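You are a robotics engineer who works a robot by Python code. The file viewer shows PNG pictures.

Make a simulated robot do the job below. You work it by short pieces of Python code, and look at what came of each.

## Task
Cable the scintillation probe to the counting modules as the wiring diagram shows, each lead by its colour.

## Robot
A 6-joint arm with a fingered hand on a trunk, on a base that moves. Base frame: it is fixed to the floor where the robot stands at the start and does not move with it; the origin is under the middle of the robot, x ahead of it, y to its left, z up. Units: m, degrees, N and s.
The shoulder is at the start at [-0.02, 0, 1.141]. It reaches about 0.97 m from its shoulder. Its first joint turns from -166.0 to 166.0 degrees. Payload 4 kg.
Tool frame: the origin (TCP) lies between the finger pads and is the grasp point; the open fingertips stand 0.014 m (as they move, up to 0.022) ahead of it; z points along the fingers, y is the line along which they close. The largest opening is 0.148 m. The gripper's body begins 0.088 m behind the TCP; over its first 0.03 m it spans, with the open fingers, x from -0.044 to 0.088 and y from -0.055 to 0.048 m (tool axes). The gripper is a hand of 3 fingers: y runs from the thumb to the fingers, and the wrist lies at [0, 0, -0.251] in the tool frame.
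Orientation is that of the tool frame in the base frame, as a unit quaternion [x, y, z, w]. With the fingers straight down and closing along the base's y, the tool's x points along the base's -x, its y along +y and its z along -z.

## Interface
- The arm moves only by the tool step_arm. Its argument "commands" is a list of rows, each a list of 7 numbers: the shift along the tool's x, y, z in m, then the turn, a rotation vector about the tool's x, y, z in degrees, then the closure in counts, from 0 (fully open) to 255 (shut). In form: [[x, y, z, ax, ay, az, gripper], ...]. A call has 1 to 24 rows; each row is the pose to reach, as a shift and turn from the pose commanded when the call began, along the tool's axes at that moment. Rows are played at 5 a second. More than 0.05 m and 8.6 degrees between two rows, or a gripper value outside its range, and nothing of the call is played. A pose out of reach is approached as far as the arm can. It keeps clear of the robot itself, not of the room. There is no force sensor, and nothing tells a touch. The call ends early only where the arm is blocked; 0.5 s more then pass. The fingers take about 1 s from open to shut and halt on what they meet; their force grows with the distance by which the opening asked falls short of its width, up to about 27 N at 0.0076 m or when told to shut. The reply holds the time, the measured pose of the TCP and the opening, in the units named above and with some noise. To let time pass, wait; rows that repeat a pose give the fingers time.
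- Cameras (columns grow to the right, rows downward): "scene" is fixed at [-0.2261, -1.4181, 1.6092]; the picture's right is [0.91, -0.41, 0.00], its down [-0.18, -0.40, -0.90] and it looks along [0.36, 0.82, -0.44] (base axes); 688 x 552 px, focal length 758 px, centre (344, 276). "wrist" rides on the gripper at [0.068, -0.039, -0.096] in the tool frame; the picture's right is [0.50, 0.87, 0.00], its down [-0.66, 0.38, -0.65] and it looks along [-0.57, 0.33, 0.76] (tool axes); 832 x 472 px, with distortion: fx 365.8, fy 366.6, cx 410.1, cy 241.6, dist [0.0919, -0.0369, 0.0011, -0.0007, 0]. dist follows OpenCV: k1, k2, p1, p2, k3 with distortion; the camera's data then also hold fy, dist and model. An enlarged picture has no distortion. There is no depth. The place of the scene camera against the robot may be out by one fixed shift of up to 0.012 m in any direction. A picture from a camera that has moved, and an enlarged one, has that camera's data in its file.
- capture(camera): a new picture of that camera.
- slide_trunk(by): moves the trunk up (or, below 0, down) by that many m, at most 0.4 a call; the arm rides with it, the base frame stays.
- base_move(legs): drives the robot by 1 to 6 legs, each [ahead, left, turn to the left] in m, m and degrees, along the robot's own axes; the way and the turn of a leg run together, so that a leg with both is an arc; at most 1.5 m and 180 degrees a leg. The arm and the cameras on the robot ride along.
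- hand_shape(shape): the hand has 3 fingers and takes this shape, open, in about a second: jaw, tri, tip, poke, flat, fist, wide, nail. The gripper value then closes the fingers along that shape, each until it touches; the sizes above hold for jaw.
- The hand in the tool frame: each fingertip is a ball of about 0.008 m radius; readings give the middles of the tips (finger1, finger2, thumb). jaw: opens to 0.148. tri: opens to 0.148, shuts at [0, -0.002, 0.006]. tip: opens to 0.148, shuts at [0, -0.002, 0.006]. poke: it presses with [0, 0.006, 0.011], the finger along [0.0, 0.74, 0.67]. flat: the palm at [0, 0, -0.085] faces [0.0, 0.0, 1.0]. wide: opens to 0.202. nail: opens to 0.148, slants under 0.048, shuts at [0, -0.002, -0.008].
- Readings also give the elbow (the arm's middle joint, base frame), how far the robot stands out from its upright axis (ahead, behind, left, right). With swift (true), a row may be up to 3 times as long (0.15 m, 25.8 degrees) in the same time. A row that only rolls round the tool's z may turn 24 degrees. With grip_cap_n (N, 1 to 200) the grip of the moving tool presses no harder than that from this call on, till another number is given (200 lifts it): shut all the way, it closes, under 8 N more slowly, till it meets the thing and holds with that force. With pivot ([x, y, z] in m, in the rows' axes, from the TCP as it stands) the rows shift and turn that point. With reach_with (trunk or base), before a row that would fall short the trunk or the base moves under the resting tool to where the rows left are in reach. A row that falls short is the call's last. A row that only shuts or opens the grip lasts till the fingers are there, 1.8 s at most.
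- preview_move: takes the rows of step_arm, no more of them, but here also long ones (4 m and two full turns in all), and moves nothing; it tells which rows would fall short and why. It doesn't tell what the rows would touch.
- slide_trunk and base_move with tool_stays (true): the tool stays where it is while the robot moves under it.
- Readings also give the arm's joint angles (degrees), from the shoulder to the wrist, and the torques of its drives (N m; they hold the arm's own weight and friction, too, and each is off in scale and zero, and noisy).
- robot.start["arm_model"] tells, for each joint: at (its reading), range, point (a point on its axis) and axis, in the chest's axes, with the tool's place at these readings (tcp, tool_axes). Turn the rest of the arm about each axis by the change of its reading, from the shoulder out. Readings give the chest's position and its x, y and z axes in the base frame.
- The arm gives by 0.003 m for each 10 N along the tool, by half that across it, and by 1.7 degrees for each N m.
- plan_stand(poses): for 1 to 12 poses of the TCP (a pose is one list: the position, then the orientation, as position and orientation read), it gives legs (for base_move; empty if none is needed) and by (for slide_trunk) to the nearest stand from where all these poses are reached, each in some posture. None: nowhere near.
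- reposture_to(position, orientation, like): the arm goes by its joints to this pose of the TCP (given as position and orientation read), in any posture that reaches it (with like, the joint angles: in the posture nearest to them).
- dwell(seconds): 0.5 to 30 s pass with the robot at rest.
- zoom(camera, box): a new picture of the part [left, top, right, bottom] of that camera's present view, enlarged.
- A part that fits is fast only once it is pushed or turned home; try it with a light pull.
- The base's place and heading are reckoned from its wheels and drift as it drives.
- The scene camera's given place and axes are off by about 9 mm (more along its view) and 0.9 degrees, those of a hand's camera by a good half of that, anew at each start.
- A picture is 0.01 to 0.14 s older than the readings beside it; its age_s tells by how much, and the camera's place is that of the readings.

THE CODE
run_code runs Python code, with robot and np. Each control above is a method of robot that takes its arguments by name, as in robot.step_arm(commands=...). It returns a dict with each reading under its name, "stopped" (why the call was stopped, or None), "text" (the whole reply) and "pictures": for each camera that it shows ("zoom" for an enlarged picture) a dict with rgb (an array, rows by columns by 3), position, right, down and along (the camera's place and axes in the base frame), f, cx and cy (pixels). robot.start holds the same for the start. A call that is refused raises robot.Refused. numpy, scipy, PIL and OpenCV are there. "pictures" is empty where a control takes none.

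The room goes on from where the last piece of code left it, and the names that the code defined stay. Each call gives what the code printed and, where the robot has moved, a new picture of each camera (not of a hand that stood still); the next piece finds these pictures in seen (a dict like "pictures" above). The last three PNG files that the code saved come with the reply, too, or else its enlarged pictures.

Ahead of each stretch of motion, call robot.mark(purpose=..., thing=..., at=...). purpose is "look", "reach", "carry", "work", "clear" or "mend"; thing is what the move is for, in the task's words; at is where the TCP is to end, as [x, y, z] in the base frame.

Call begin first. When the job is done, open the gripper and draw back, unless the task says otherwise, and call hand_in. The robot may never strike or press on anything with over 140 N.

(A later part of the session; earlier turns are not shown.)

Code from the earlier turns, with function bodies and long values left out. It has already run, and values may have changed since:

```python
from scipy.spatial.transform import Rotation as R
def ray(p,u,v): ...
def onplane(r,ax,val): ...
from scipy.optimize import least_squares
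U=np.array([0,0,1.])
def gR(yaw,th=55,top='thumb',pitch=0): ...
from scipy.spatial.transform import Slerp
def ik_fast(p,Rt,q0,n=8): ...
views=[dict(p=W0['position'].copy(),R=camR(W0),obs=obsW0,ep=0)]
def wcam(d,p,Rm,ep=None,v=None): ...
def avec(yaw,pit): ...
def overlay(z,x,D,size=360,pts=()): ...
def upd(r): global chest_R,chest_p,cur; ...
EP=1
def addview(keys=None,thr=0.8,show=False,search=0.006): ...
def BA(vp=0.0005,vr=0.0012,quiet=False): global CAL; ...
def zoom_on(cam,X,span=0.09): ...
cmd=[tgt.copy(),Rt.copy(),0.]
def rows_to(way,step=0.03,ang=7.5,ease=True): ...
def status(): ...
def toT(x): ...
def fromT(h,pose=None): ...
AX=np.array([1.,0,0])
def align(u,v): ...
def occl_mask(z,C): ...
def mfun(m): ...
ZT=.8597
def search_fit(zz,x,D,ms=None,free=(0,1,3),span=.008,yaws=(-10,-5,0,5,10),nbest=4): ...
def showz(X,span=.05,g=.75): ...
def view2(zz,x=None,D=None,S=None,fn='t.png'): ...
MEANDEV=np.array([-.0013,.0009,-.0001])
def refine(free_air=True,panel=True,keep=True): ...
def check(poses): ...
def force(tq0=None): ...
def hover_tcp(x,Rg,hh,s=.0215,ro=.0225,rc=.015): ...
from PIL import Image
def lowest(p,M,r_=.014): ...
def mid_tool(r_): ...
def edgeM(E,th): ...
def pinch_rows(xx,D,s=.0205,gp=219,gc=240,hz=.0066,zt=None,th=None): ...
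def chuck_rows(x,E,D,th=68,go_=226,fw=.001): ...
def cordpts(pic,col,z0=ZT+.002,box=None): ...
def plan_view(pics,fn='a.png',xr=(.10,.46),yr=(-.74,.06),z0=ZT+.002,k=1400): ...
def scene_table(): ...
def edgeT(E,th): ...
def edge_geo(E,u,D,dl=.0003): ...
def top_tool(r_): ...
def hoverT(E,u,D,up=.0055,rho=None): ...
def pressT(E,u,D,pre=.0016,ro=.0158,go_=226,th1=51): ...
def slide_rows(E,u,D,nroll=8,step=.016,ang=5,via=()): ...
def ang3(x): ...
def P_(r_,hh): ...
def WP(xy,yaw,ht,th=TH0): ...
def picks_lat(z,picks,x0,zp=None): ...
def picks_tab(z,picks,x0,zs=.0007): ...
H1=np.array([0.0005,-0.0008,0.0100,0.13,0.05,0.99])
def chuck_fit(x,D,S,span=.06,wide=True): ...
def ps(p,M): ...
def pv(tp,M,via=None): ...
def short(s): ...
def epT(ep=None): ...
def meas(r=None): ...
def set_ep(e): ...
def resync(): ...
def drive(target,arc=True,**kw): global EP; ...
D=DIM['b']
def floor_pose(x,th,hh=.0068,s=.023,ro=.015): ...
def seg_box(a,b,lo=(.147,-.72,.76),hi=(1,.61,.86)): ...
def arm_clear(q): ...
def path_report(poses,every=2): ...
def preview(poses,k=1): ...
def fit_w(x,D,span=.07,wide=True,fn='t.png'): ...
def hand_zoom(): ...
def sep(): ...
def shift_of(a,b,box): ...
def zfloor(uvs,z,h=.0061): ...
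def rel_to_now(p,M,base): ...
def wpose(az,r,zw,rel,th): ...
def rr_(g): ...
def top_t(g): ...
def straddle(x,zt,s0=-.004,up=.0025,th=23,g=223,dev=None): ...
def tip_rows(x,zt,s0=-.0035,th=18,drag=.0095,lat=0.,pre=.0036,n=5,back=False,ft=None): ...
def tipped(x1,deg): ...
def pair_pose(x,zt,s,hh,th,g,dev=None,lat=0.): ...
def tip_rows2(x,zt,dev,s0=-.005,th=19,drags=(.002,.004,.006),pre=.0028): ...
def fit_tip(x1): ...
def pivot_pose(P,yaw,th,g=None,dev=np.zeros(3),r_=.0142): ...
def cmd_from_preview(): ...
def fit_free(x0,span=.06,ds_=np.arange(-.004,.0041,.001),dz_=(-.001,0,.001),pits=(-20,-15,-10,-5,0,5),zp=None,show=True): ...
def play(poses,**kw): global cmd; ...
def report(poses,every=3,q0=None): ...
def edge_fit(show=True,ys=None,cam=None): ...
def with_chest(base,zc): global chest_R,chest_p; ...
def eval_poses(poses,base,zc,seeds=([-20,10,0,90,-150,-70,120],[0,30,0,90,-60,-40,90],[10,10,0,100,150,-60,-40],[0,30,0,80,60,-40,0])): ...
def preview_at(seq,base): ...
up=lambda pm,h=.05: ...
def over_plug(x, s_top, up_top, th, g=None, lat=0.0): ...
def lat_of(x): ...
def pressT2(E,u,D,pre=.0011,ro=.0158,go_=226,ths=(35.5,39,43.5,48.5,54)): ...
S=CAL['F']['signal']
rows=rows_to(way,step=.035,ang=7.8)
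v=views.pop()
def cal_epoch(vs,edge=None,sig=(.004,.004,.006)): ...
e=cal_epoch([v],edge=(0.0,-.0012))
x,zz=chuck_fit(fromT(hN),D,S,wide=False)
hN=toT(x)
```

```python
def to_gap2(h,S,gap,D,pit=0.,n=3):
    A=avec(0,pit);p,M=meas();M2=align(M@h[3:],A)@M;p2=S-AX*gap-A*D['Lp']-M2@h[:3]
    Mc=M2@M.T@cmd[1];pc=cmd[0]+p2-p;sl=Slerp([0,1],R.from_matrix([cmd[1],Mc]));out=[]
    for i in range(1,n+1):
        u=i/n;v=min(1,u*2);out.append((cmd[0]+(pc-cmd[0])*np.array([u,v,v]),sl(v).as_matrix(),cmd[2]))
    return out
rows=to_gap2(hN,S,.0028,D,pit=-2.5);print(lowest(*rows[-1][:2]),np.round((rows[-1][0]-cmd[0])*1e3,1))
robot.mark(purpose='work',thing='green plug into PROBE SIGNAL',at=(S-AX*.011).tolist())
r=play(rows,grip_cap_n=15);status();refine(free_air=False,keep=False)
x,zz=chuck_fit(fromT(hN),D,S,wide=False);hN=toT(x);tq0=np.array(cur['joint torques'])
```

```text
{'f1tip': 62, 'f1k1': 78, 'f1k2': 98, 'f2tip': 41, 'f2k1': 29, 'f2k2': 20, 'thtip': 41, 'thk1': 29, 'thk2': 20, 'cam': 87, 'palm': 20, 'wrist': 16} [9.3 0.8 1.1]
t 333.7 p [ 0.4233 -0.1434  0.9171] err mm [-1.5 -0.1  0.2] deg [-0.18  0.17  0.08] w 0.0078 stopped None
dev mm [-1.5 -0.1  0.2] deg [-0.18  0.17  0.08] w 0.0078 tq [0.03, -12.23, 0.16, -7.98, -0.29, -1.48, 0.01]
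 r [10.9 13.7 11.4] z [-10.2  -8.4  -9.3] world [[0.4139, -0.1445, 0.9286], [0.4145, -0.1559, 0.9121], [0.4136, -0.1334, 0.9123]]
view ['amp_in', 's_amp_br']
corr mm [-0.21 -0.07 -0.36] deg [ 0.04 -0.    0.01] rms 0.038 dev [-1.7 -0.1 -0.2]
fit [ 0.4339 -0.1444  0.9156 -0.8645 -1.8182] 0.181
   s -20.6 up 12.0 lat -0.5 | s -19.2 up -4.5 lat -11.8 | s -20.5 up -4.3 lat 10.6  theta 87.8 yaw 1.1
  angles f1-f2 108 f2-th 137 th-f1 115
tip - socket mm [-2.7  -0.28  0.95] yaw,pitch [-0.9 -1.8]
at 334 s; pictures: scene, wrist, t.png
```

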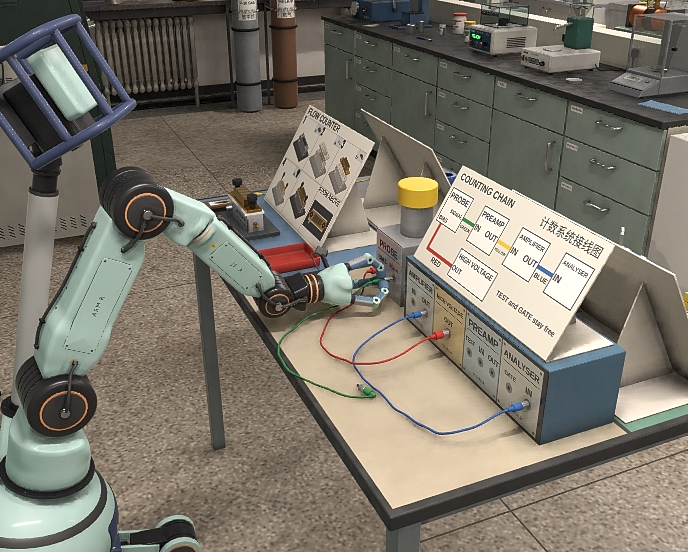

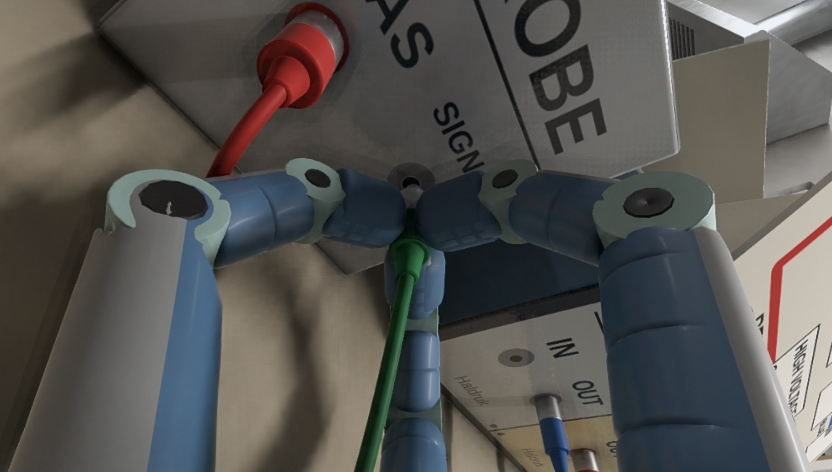

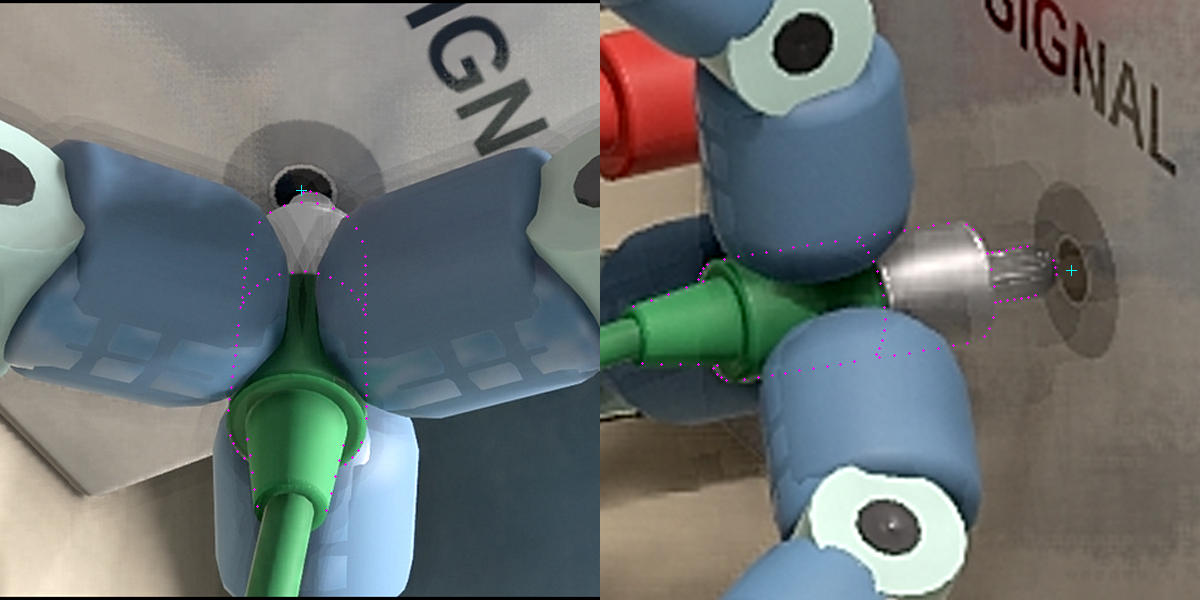

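```python
p,M,g=cmd;c=np.array([0,.0002,-.0007])
rows=[(p+c+AX*.002,M,g),(p+c+AX*.0055,M,g),(p+c+AX*.009,M,g)]
r=play(rows,grip_cap_n=16);status();force(tq0);refine(free_air=False,keep=False)
x,zz=chuck_fit(fromT(hN),D,S,wide=False)
```

```text
t 334.7 p [ 0.4303 -0.1431  0.9177] err mm [-3.4 -0.   1.6] deg [-0.14  0.04  0.07] w 0.0082 stopped None
dev mm [-3.4 -0.   1.6] deg [-0.14  0.04  0.07] w 0.0082 tq [-0.46, -11.98, 0.06, -9.39, -0.27, -1.4, 0.01]
 r [ 9.9 12.5 11.4] z [-10.4  -8.   -9.3] world [[0.4206, -0.1427, 0.9283], [0.422, -0.1542, 0.9123], [0.4207, -0.1332, 0.9129]]
force on world N [ 5.3  0.6 -0.2]
view ['amp_in', 's_amp_br']
corr mm [-0.54 -0.06 -0.91] deg [ 0.02  0.   -0.  ] rms 0.014 dev [-4.  -0.1  0.6]
fit [ 0.4402 -0.1444  0.9149 -1.2441 -3.1782] 0.186
   s -20.8 up 11.3 lat 1.2 | s -18.4 up -4.7 lat -10.2 | s -20.2 up -4.1 lat 10.7  theta 89.2 yaw 1.4
  angles f1-f2 121 f2-th 135 th-f1 105
tip - socket mm [ 3.65 -0.37  0.1 ] yaw,pitch [-1.2 -3.2]
at 335 s; pictures: scene, wrist, t.png
```

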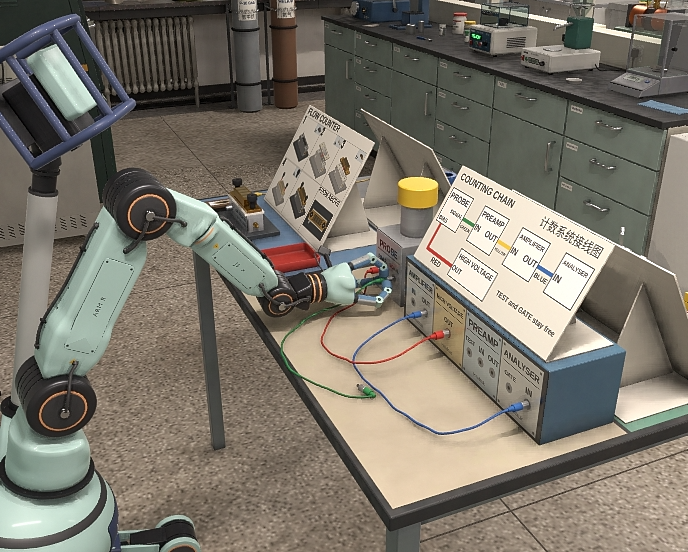

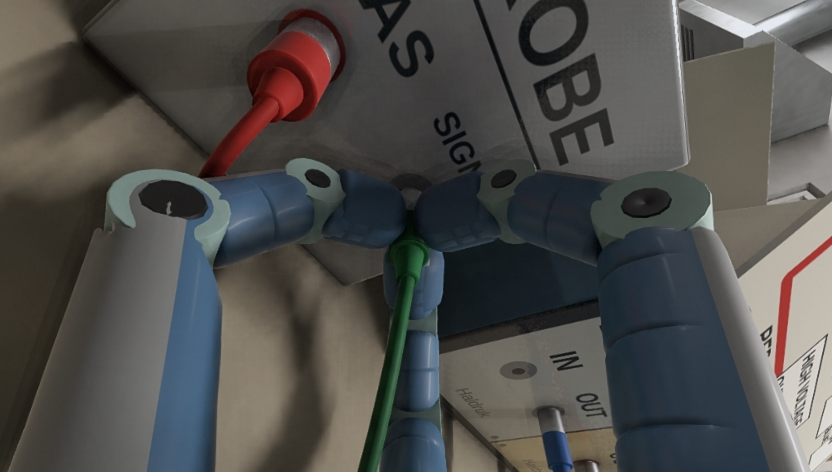

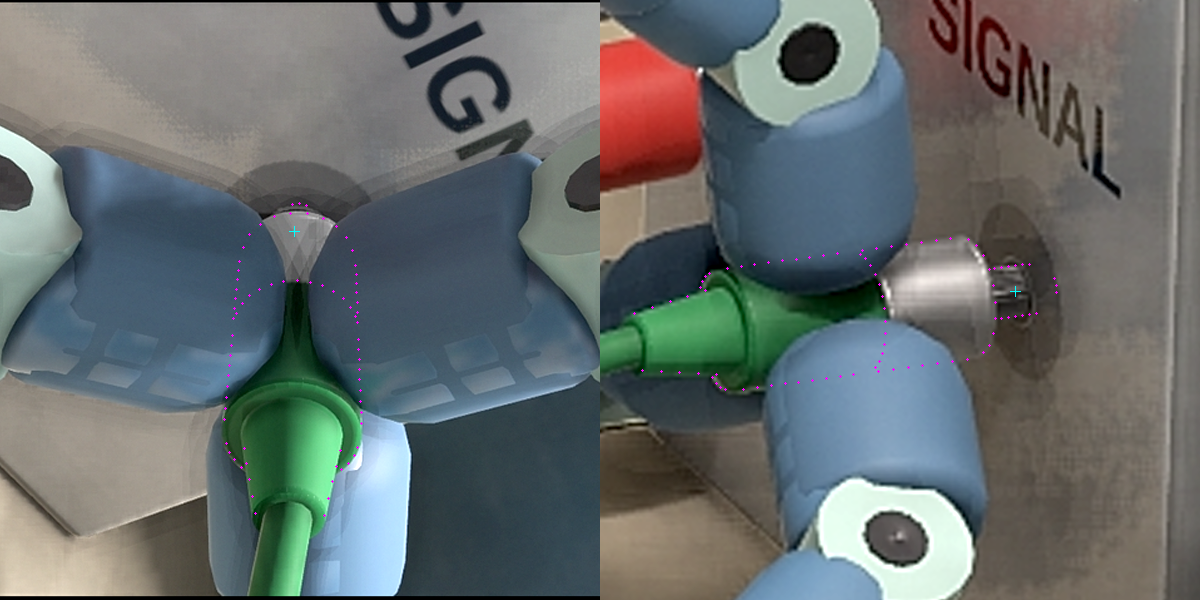

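```python
p,M,g=cmd
rows=[(p+AX*.004-U*.0002,M,g),(p+AX*.008-U*.0004,M,g),(p+AX*.0105-U*.0005,M,g)]
r=play(rows,grip_cap_n=17);status();force(tq0);refine(free_air=False,keep=False)
x,zz=chuck_fit(fromT(hN),D,S,wide=False)
```

```text
t 335.8 p [ 0.4363 -0.1417  0.9148] err mm [-8.   1.4 -0.9] deg [-0.14  0.06  0.  ] w 0.0086 stopped None
dev mm [-8.   1.4 -0.9] deg [-0.14  0.06  0.  ] w 0.0086 tq [-0.02, -12.62, -0.13, -12.97, -0.51, -2.07, 0.0]
 r [ 9.9 13.2 11.4] z [-10.4  -8.6  -9.3] world [[0.4266, -0.1412, 0.9254], [0.4273, -0.1534, 0.9091], [0.4266, -0.1317, 0.91]]
force on world N [15.6  1.   1.8]
view ['amp_in', 's_amp_br']
corr mm [-0.36 -1.49  1.68] deg [-0.   -0.01  0.01] rms 0.027 dev [-8.4 -0.1  0.8]
fit [ 0.4458 -0.1442  0.9147 -0.7071 -2.6904] 0.17
   s -20.2 up 11.4 lat 1.2 | s -18.6 up -4.8 lat -10.9 | s -19.5 up -3.9 lat 10.8  theta 88.7 yaw 0.8
  angles f1-f2 120 f2-th 136 th-f1 104
tip - socket mm [ 9.21 -0.13 -0.05] yaw,pitch [-0.7 -2.7]
at 336 s; pictures: scene, wrist, t.png
```

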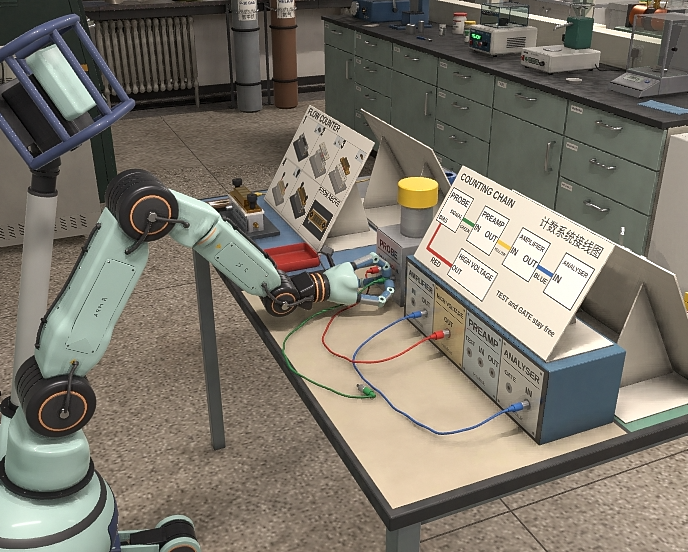

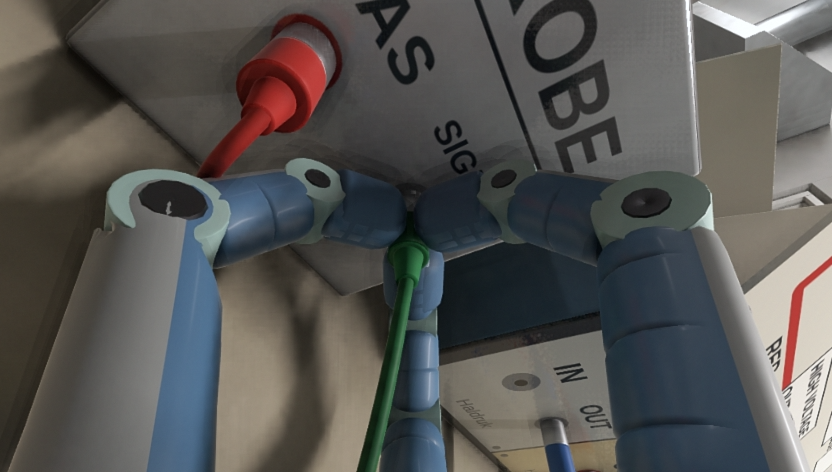

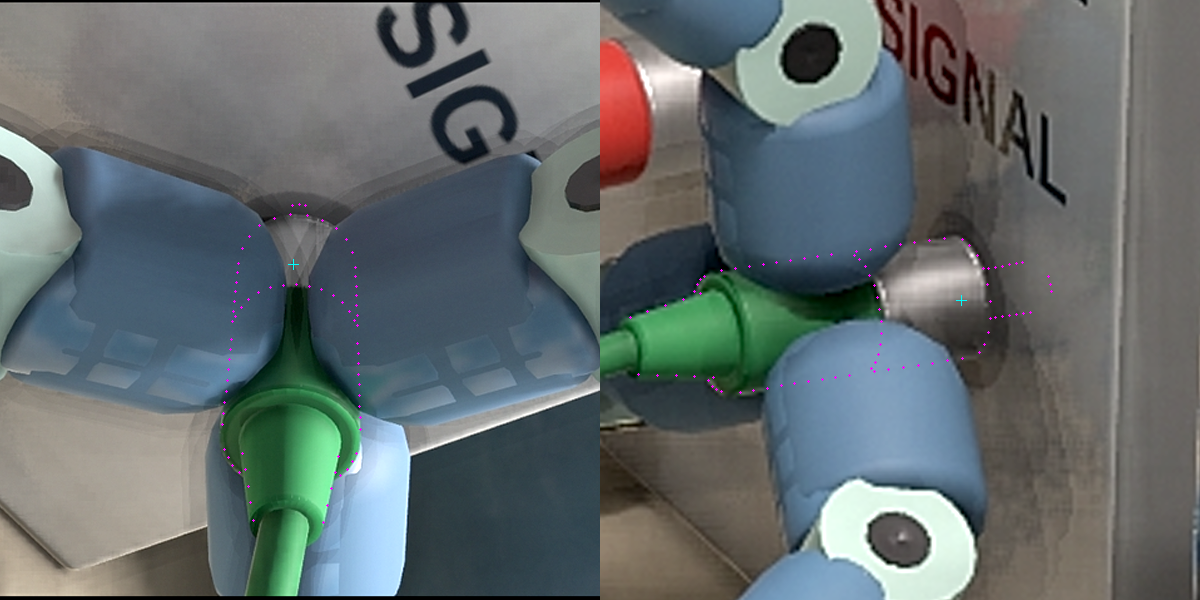

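```python
p,M,g=cmd
rows=[(p-AX*.005,M,g),(p-AX*.0082,M,g)]
r=play(rows,grip_cap_n=12);status();force(tq0);refine(free_air=False,keep=False)
x,zz=chuck_fit(x,D,S,wide=False)
st=scene_table();plan_view([st],'a.png',yr=(-.70,.06))
zF=zoom_on('scene',np.array([.24,-.43,ZT+.006]),.12);Image.fromarray(zF['rgb']).save('b.png')
```

```text
t 336.8 p [ 0.4349 -0.1421  0.9166] err mm [-1.2  0.9  0.9] deg [-0.1   0.04  0.1 ] w 0.0077 stopped None
dev mm [-1.2  0.9  0.9] deg [-0.1   0.04  0.1 ] w 0.0077 tq [-0.63, -11.91, 0.03, -7.75, -0.17, -0.82, -0.11]
 r [10.1 12.7 11.4] z [-9.1 -7.7 -9.3] world [[0.4265, -0.1423, 0.9273], [0.4269, -0.1536, 0.9116], [0.4252, -0.1322, 0.9118]]
force on world N [ 0.8  0.5 -1.5]
view ['amp_in', 's_amp_br']
corr mm [-0.66 -0.29 -0.39] deg [ 0.01  0.   -0.  ] rms 0.014 dev [-1.9  0.7  0.5]
fit [ 0.4459 -0.1439  0.9143 -0.6455 -2.573 ] 0.168
   s -20.6 up 11.7 lat 1.1 | s -19.4 up -4.0 lat -10.2 | s -21.3 up -3.9 lat 11.2  theta 88.6 yaw 0.8
  angles f1-f2 117 f2-th 139 th-f1 104
tip - socket mm [ 9.26  0.19 -0.44] yaw,pitch [-0.6 -2.6]
at 337 s; pictures: scene, wrist, t.png, a.png, b.png
```

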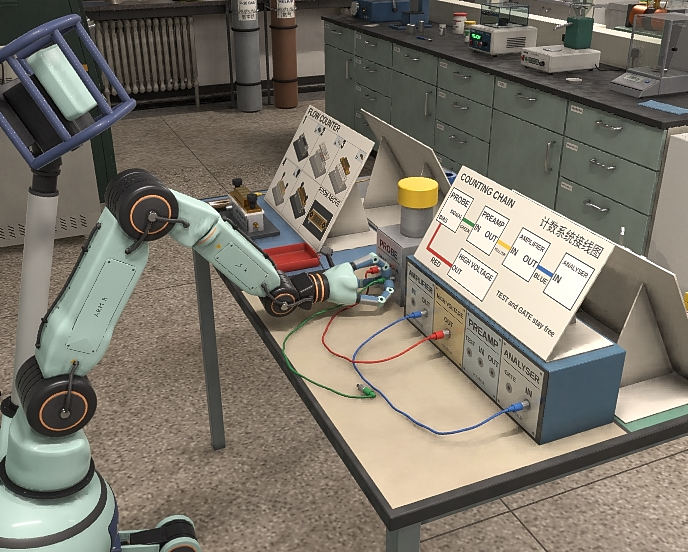

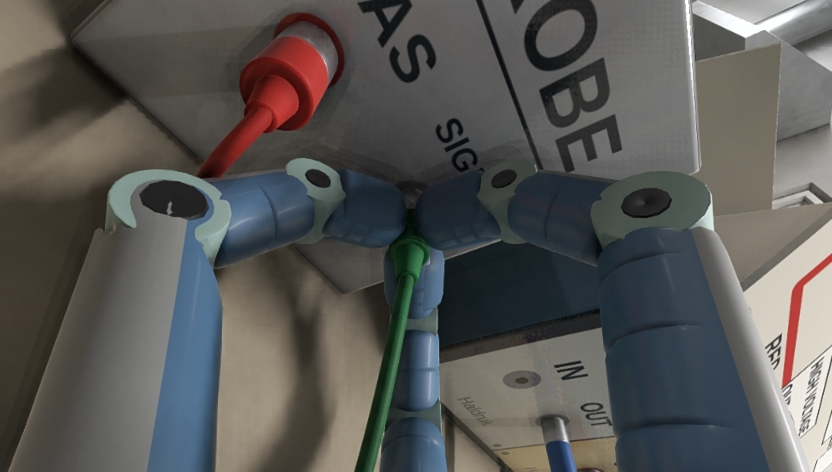

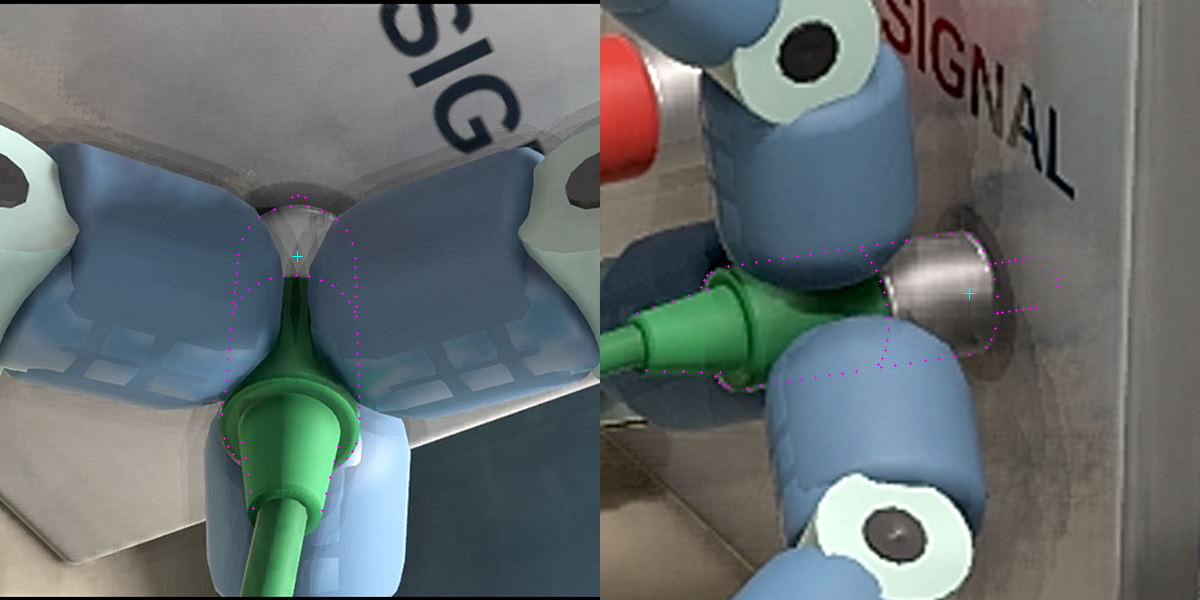

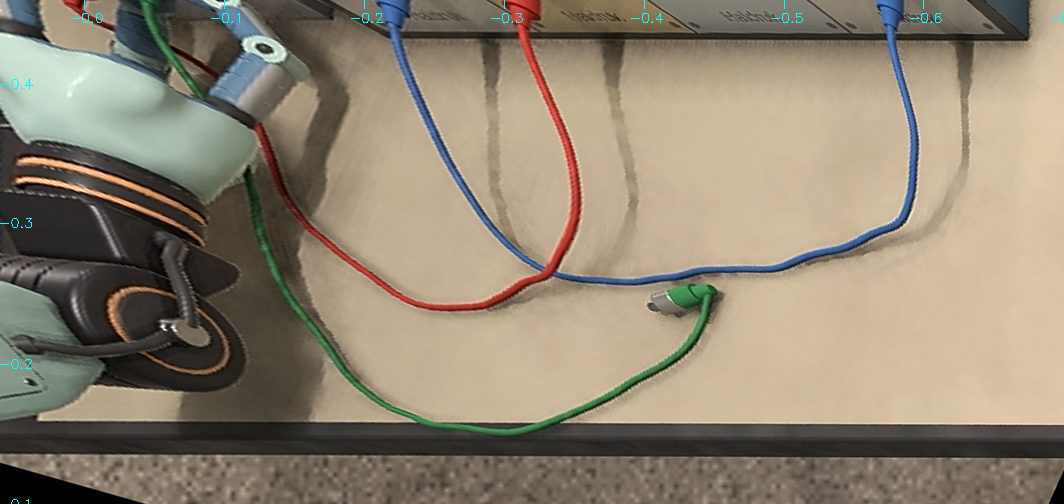

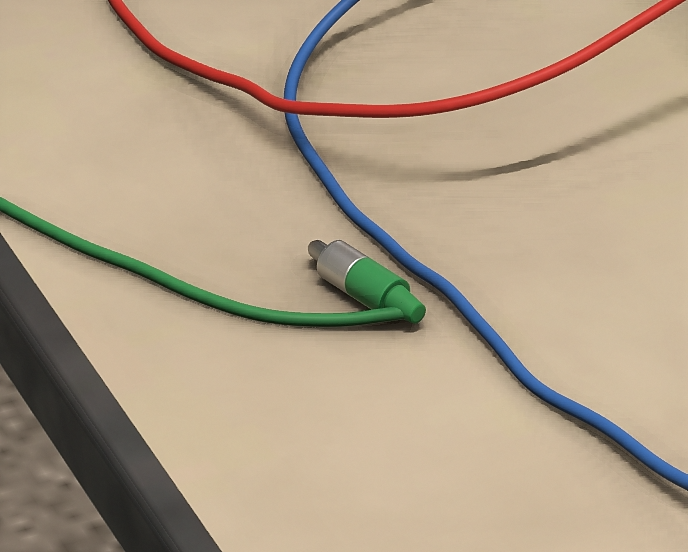

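```python
X=onplane(ray(zF,334,257),2,ZT+.0061);X2=onplane(ray(zF,416,312),2,ZT+.0061);print(X,X2,np.degrees(np.arctan2(*(X-X2)[1::-1])))
xF=np.r_[X,np.degrees(np.arctan2(*(X-X2)[1::-1])),0];m=[mfun(occl_mask(zF,X))]
xF=search_fit([zF],xF,D,m,(0,1,3),span=.004);Image.fromarray(overlay(zF,xF,D,400)).save('a.png')
print('blue',np.round([onplane(ray(zF,*uv),2,ZT+.0023) for uv in((330,185),(365,225),(420,270),(460,300),(530,380))],4))
print('green',np.round([onplane(ray(zF,*uv),2,ZT+.003) for uv in((395,315),(330,320),(250,314),(180,287),(100,252))],4))
p,M,g=cmd
Mh=gR(xF[3],26,'f1');ph=hover_tcp(xF,Mh,.028,s=.0205)
ret=[(p-AX*.0015,M,255),(p,M,228),(p-AX*.004+U*.001,M,208),(p-AX*.022+U*.006,M,205)]
cmd_s=list(cmd);cmd[:]=list(ret[-1])
way=[(p-AX*.055+U*.045,gR(3,75,'f1'),205),(np.array([.32,-.24,.985]),gR(25,58,'f1'),205),(np.array([.27,-.37,.945]),gR(65,38,'f1'),205),(ph,Mh,205)]
rows=ret+rows_to(way,step=.04,ang=8.2);cmd[:]=cmd_s;print(len(rows));report(rows,2);preview(rows)
```

```text
[ 0.2412 -0.4186  0.8658] [ 0.2511 -0.4535  0.8658] 105.6720071776815
fit [  0.2403  -0.4189   0.8658 106.8566   0.    ] score 0.3
blue [[ 0.2587 -0.3783  0.862 ]
 [ 0.2592 -0.4021  0.862 ]
 [ 0.2639 -0.4299  0.862 ]
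 [ 0.2678 -0.4484  0.862 ]
 [ 0.2684 -0.4917  0.862 ]]
green [[ 0.2468 -0.4484  0.8627]
 [ 0.2286 -0.443   0.8627]
 [ 0.2087 -0.4308  0.8627]
 [ 0.1956 -0.4101  0.8627]
 [ 0.1811 -0.3838  0.8627]]
22
0 [ 0.435 -0.143  0.916] [-14.  11. 116.  10. -47.  51.] 0.0 {'f1tip': -7, 'f1k1': 8, 'f2tip': -5, 'f2k1': 11, 'thtip': -5, 'thk1': 11}
2 [ 0.432 -0.143  0.917] [-14.  10. 117.  10. -47.  50.] 0.0 {'f1tip': -4, 'f1k1': 11, 'f2tip': -3, 'f2k1': 14, 'thtip': -3, 'thk1': 14}
4 [ 0.395 -0.143  0.947] [-14.   0. 120.  11. -35.  49.] 0.0 {}
6 [ 0.361 -0.157  0.972] [ -7.  -9. 119. -27. -16.  82.] 0.0 {}
8 [ 0.33  -0.217  0.984] [  11.  -11.  113. -100.  -34.  144.] 0.0 {}
10 [ 0.307 -0.269  0.982] [  24.   -5.  102. -114.  -57.  146.] 0.0 {}
12 [ 0.288 -0.319  0.969] [  31.    4.   90. -124.  -75.  140.] 0.0 {}
14 [ 0.274 -0.36   0.95 ] [  34.   13.   76. -133.  -88.  134.] 0.0 {}
16 [ 0.263 -0.388  0.933] [  34.   20.   66. -140.  -97.  125.] 0.0 {}
18 [ 0.254 -0.41   0.915] [  33.   25.   58. -147. -103.  114.] 0.0 {}
20 [ 0.247 -0.425  0.895] [  32.   29.   54. -153. -106.  104.] 0.0 {}
21 [ 0.245 -0.43   0.885] [  31.   30.   52. -157. -106.   98.] 0.0 {}
22 every row is in reach
fingertips at the last pose, as now bent (base frame): [[0.243, -0.426, 0.899], [0.258, -0.436, 0.891], [0.238, -0.442, 0.892]]
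at 337 s; pictures: scene, wrist, a.png
```

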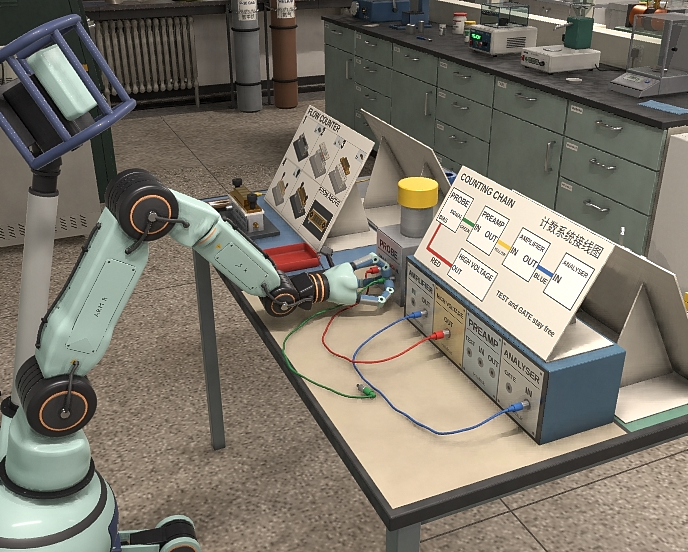

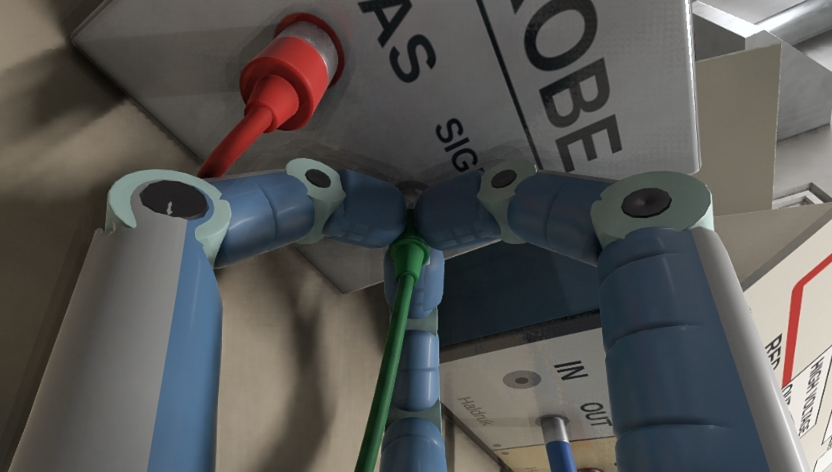

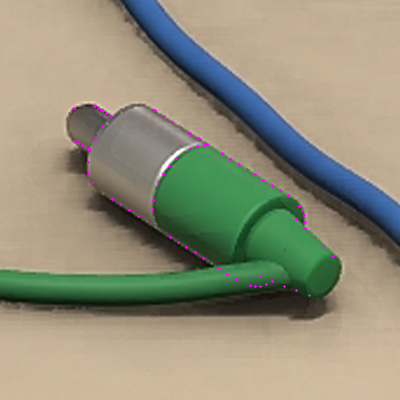

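```python
robot.mark(purpose='clear',thing='green plug in PROBE SIGNAL',at=ret[-1][0].tolist())
r=play(rows[:6],grip_cap_n=12)
robot.mark(purpose='reach',thing='second green plug',at=ph.tolist())
r=play(rows[6:]);status()
zz=showz(xF[:3]-avec(xF[3],0)*.014,.10);x1=search_fit(zz[:1],xF,D,[mfun(occl_mask(zz[0],xF[:3]-avec(xF[3],0)*.02))],(0,1,3),span=.005);view2(zz,x1,D);lat_of(x1)
z=zoom_on('scene',S-AX*.02,.1);Image.fromarray(z['rgb']).save('a.png')
```

```text
t 338.7 p [ 0.3756 -0.143   0.9623] err mm [-2.   0.6 -0.4] deg [-0.34 -0.08 -0.2 ] w 0.0297 stopped None
t 342.6 p [ 0.243  -0.4294  0.8847] err mm [-2.2  0.1 -0.4] deg [-0.06  0.05 -0.09] w 0.0294 stopped None
dev mm [-2.2  0.1 -0.4] deg [-0.06  0.05 -0.09] w 0.0294 tq [2.7, -16.13, 0.18, -7.29, 0.06, -0.36, -0.01]
 r [22.  22.5 22.9] z [-8.4 -8.2 -8.2] world [[0.2387, -0.414, 0.9018], [0.2658, -0.4363, 0.8873], [0.2279, -0.4483, 0.8871]]
fit [  0.2395  -0.4201   0.8658 107.3494   0.    ] score 0.295
lateral: top -1.0 pair mid -0.4
at 343 s; pictures: scene, wrist, t.png, a.png
```

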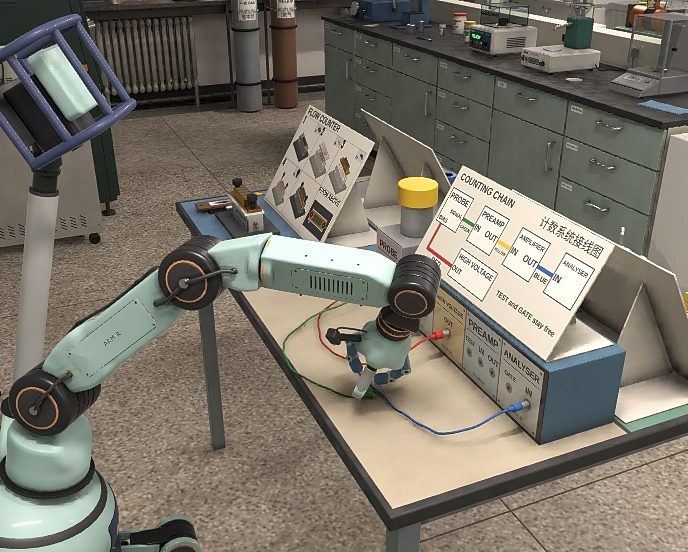

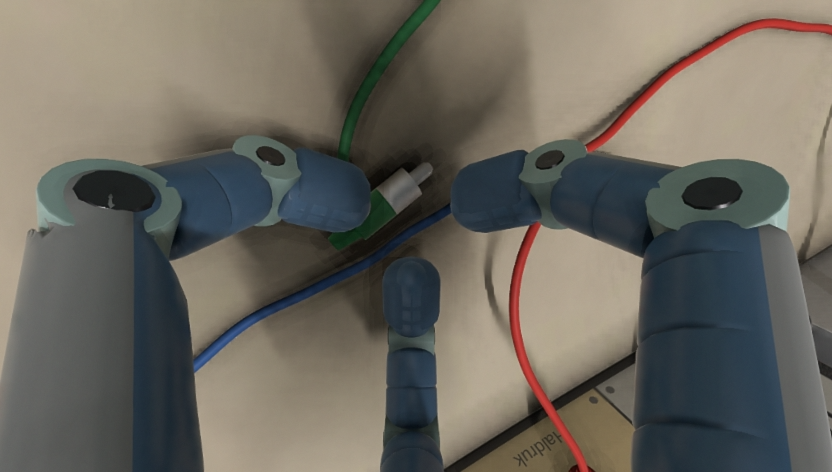

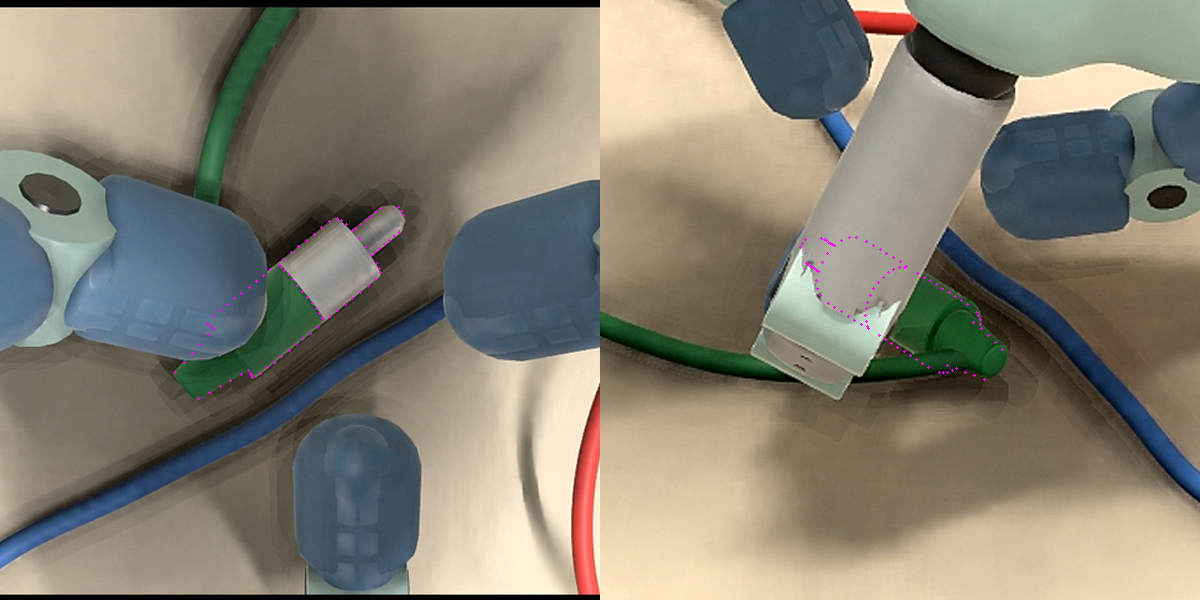

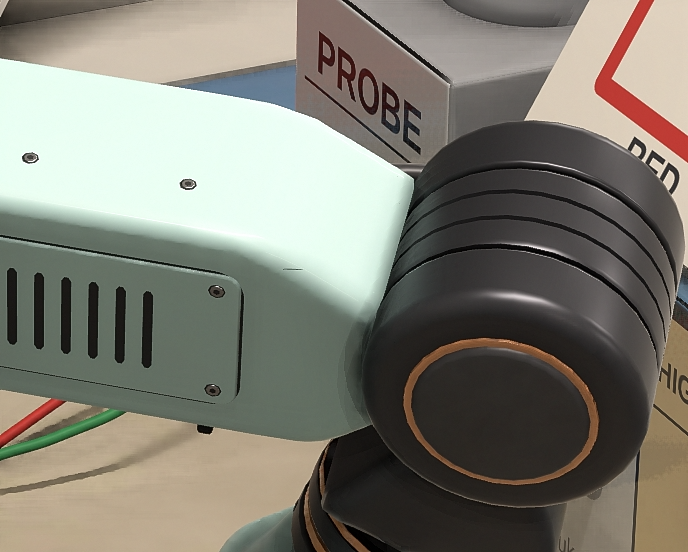

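```python
dv=meas()[0]-cmd[0];dv[2]=.0002
rows=[pair_pose(x1,ZT,-.0235,.0215,26,214,dv),pair_pose(x1,ZT,-.0228,.0160,26,224,dv),pair_pose(x1,ZT,-.0222,.0130,26,229,dv),pair_pose(x1,ZT,-.0220,.0122,26,243,dv)];print(np.round([(r_[0]-cmd[0])*1e3 for r_ in rows],1));check(rows)
robot.mark(purpose='reach',thing='second green plug',at=rows[-1][0].tolist())
r=play(rows,grip_cap_n=3.5);status()
xa=fit_free(x1,ds_=np.arange(-.004,.0041,.001),dz_=(0,),pits=(-3,0,3),zp=ZT+.0061);h0=toT(xa);lat_of(xa)
z=zoom_on('scene',x1[:3],.1);Image.fromarray(z['rgb']).save('a.png')
```

```text
[[ -0.2  -1.5  -6.7]
 [  0.   -2.  -12.8]
 [  0.   -2.1 -16.2]
 [  0.5  -3.6 -17.8]]
end q [  31.   31.   54. -157. -104.   97.] margin [133.  87.  51.   7.   9.  74.] min|j6| 104.0 max step 1.0
t 343.9 p [ 0.2459 -0.4331  0.8686] err mm [ 0.2 -0.   1.3] deg [-0.09  0.07 -0.16] w 0.0122 stopped None
dev mm [ 0.2 -0.   1.3] deg [-0.09  0.07 -0.16] w 0.0122 tq [3.12, -15.83, 0.13, -7.84, 0.1, -0.37, -0.1]
 r [11.5 14.1 14.8] z [-8.8 -8.2 -8.2] world [[0.2442, -0.4268, 0.8816], [0.2608, -0.438, 0.8733], [0.2369, -0.4468, 0.8727]]
0.231 [  0.2402  -0.4206   0.8656 110.7845  -1.0192]
0.231 [  0.2402  -0.4206   0.8656 110.7408  -1.0659]
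0.231 [  0.2402  -0.4206   0.8656 110.7746  -1.0154]
   s -7.5 up 15.9 lat 0.4 | s -23.7 up 8.9 lat -12.1 | s -23.4 up 5.1 lat 13.1  theta 27.0 yaw -3.6
  s -7.5 dist 15.9 up 15.8
  s -23.7 dist 15.0 up 7.3
  s -23.4 dist 14.0 up 6.7
lateral: top -1.6 pair mid -0.4
at 344 s; pictures: scene, wrist, t.png, a.png
```

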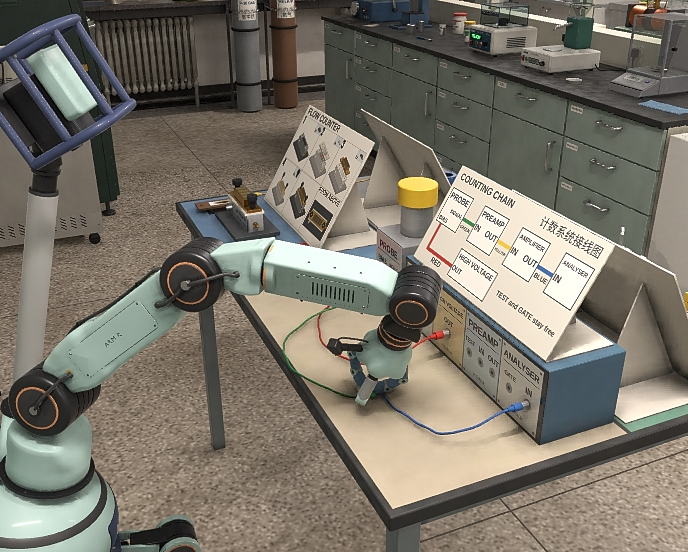

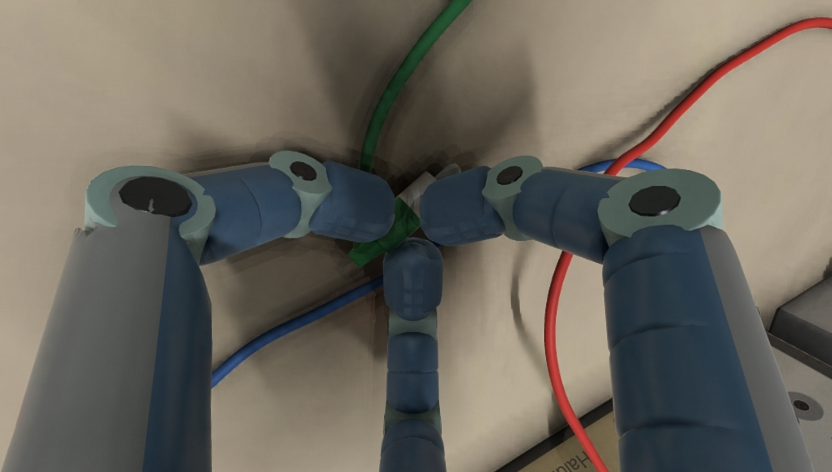

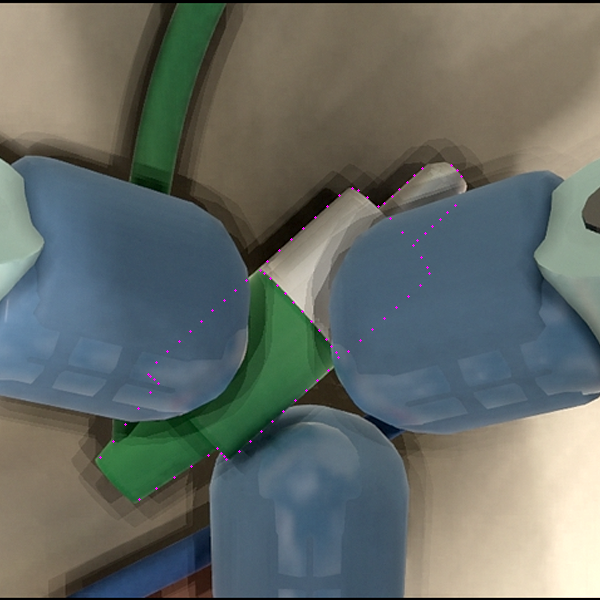

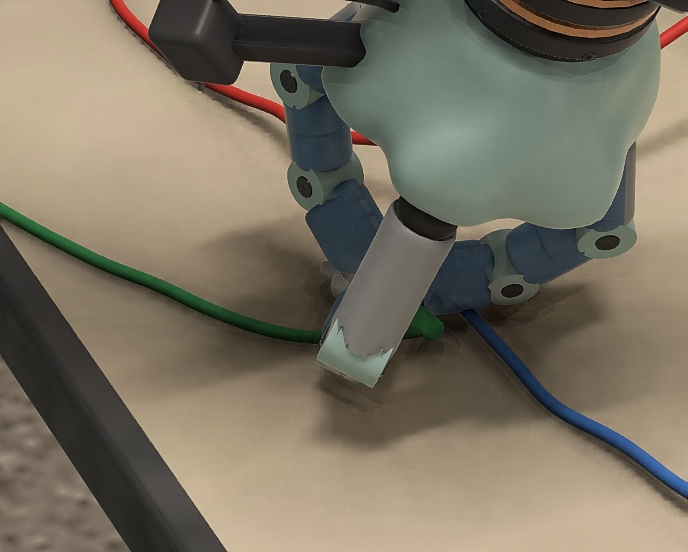

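```python
T0=cmd[0]+cmd[1]@top_tool(.012);zp=(cmd[0]+cmd[1]@mid_tool(.0142))[2]+.0005;rows=[];T=T0.copy();n=14;y0=107.3
for i in range(1,n+1):
    u=i/n;yw=y0*(1-u);th=26+3*u;T=T-avec(yw+y0/n/2,0)*.0020+avec(yw+90,0)*(.0004 if i<5 else 0)
    M=gR(yw,th,'f1');p=T-M@top_tool(.012);p[2]=zp-(M@mid_tool(.0142))[2];rows.append((p,M,243))
Q=check(rows);print(rows[-1][0]);preview(rows)
```

```text
end q [  35.   -1.  106. -143.  -45.  179.] margin [125.  83.  41.   9.  14.  -7.] min|j6| 45.0 max step 9.0
[ 0.2215 -0.4458  0.8683]
14 would fall short: row 14 (row 14: joint 6 at its end (1 is at the shoulder); short by 0.002 m and 4.0 degrees; another posture of the arm reaches the last pose; with reach_with the robot looks for a place from which the rows are in reach)
fingertips at the last pose, as now bent (base frame): [[0.226, -0.447, 0.883], [0.211, -0.46, 0.873], [0.21, -0.434, 0.873]]
at 344 s; pictures: scene, wrist
```

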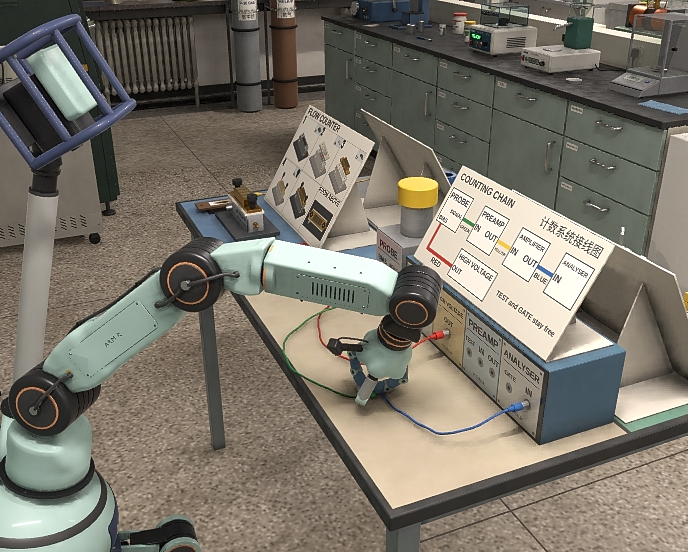

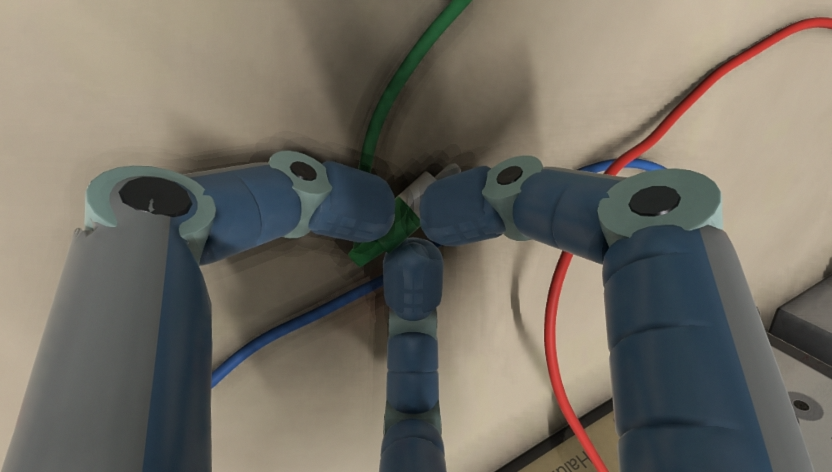

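```python
q0=[35,-1,0,106,-143,-45,170]
for y in(-.40,-.45,-.50):
  for x in(.21,.145):
    o=[]
    for yw,th in((0,29),(0,33),(0,38),(0,52),(8,30),(8,33),(15,30)):
        M=gR(yw,th,'f1');q,e=ik_fast(np.array([x,y,ZT+.007]),M,q0,30);o.append((yw,th,int(q[4]),int(q[5]),int(q[6])))
    print(x,y,o)
```

```text
0.21 -0.4 [(0, 29, -144, -41, 183), (0, 33, -137, -39, 175), (0, 38, -125, -36, 164), (0, 52, -91, -38, 129), (8, 30, -139, -46, 170), (8, 33, -133, -44, 165), (15, 30, -137, -50, 162)]
0.145 -0.4 [(0, 29, -139, -44, 173), (0, 33, -132, -43, 165), (0, 38, -121, -42, 155), (0, 52, -93, -46, 125), (8, 30, -135, -49, 161), (8, 33, -130, -48, 155), (15, 30, -134, -53, 153)]
0.21 -0.45 [(0, 29, -141, -45, 176), (0, 33, -134, -43, 169), (0, 38, -124, -41, 159), (0, 52, -94, -43, 129), (8, 30, -137, -50, 165), (8, 33, -132, -49, 160), (15, 30, -136, -54, 157)]
0.145 -0.45 [(0, 29, -137, -48, 166), (0, 33, -130, -47, 159), (0, 38, -120, -46, 150), (0, 52, -95, -51, 124), (8, 30, -134, -53, 156), (8, 33, -129, -53, 151), (15, 30, -133, -57, 149)]
0.21 -0.5 [(0, 29, -139, -49, 172), (0, 33, -133, -47, 165), (0, 38, -123, -46, 156), (0, 52, -97, -48, 129), (8, 30, -136, -54, 161), (8, 33, -131, -53, 157), (15, 30, -136, -58, 155)]
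0.145 -0.5 [(0, 29, -135, -51, 162), (0, 33, -129, -51, 156), (0, 38, -120, -50, 147), (0, 52, -98, -55, 124), (8, 30, -133, -56, 152), (8, 33, -129, -56, 148), (15, 30, -133, -61, 146)]
at 344 s; pictures: none, as the robot has not moved
```

```python
rows=rows[:12];Q=check(rows)
robot.mark(purpose='carry',thing='second green plug clear of the blue cord',at=rows[-1][0].tolist())
r=play(rows,grip_cap_n=3.5);status()
x0=fromT(h0);x0[2]=ZT+.0061;x0[4]=0
xa=fit_free(x0,ds_=np.arange(-.004,.0061,.002),dz_=(0,),pits=(0,),zp=ZT+.0061);lat_of(xa)
z=zoom_on('scene',x0[:3],.16);Image.fromarray(z['rgb']).save('a.png')
```

```text
end q [  38.    3.  101. -140.  -55.  162.] margin [125.  87.  46.   9.  14.  10.] min|j6| 55.0 max step 7.0
t 346.7 p [ 0.2232 -0.4453  0.8687] err mm [-2.4  1.6  0.5] deg [-0.18 -0.21 -0.05] w 0.0101 stopped None
dev mm [-2.4  1.6  0.5] deg [-0.18 -0.21 -0.05] w 0.0101 tq [1.48, -10.56, -0.11, -8.09, 0.24, 0.11, -0.08]
 r [ 8.6 12.8 14.8] z [-9.6 -8.9 -7.9] world [[0.2258, -0.4436, 0.8813], [0.2187, -0.4591, 0.8746], [0.21, -0.4356, 0.8721]]
0.212 [ 0.2358 -0.4366  0.8657 27.3019 -2.3257]
0.212 [ 0.2358 -0.4366  0.8657 27.3162 -2.313 ]
0.155 [ 0.2358 -0.437   0.8658 24.0159 -0.4378]
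   s -12.7 up 14.8 lat 3.4 | s -25.8 up 11.4 lat -8.9 | s -22.7 up 1.0 lat 13.8  theta 31.1 yaw -12.0
  s -12.7 dist 15.2 up 15.1
  s -25.8 dist 14.5 up 7.8
  s -22.7 dist 13.9 up 5.5
lateral: top -1.7 pair mid 0.3
at 347 s; pictures: scene, wrist, t.png, a.png
```

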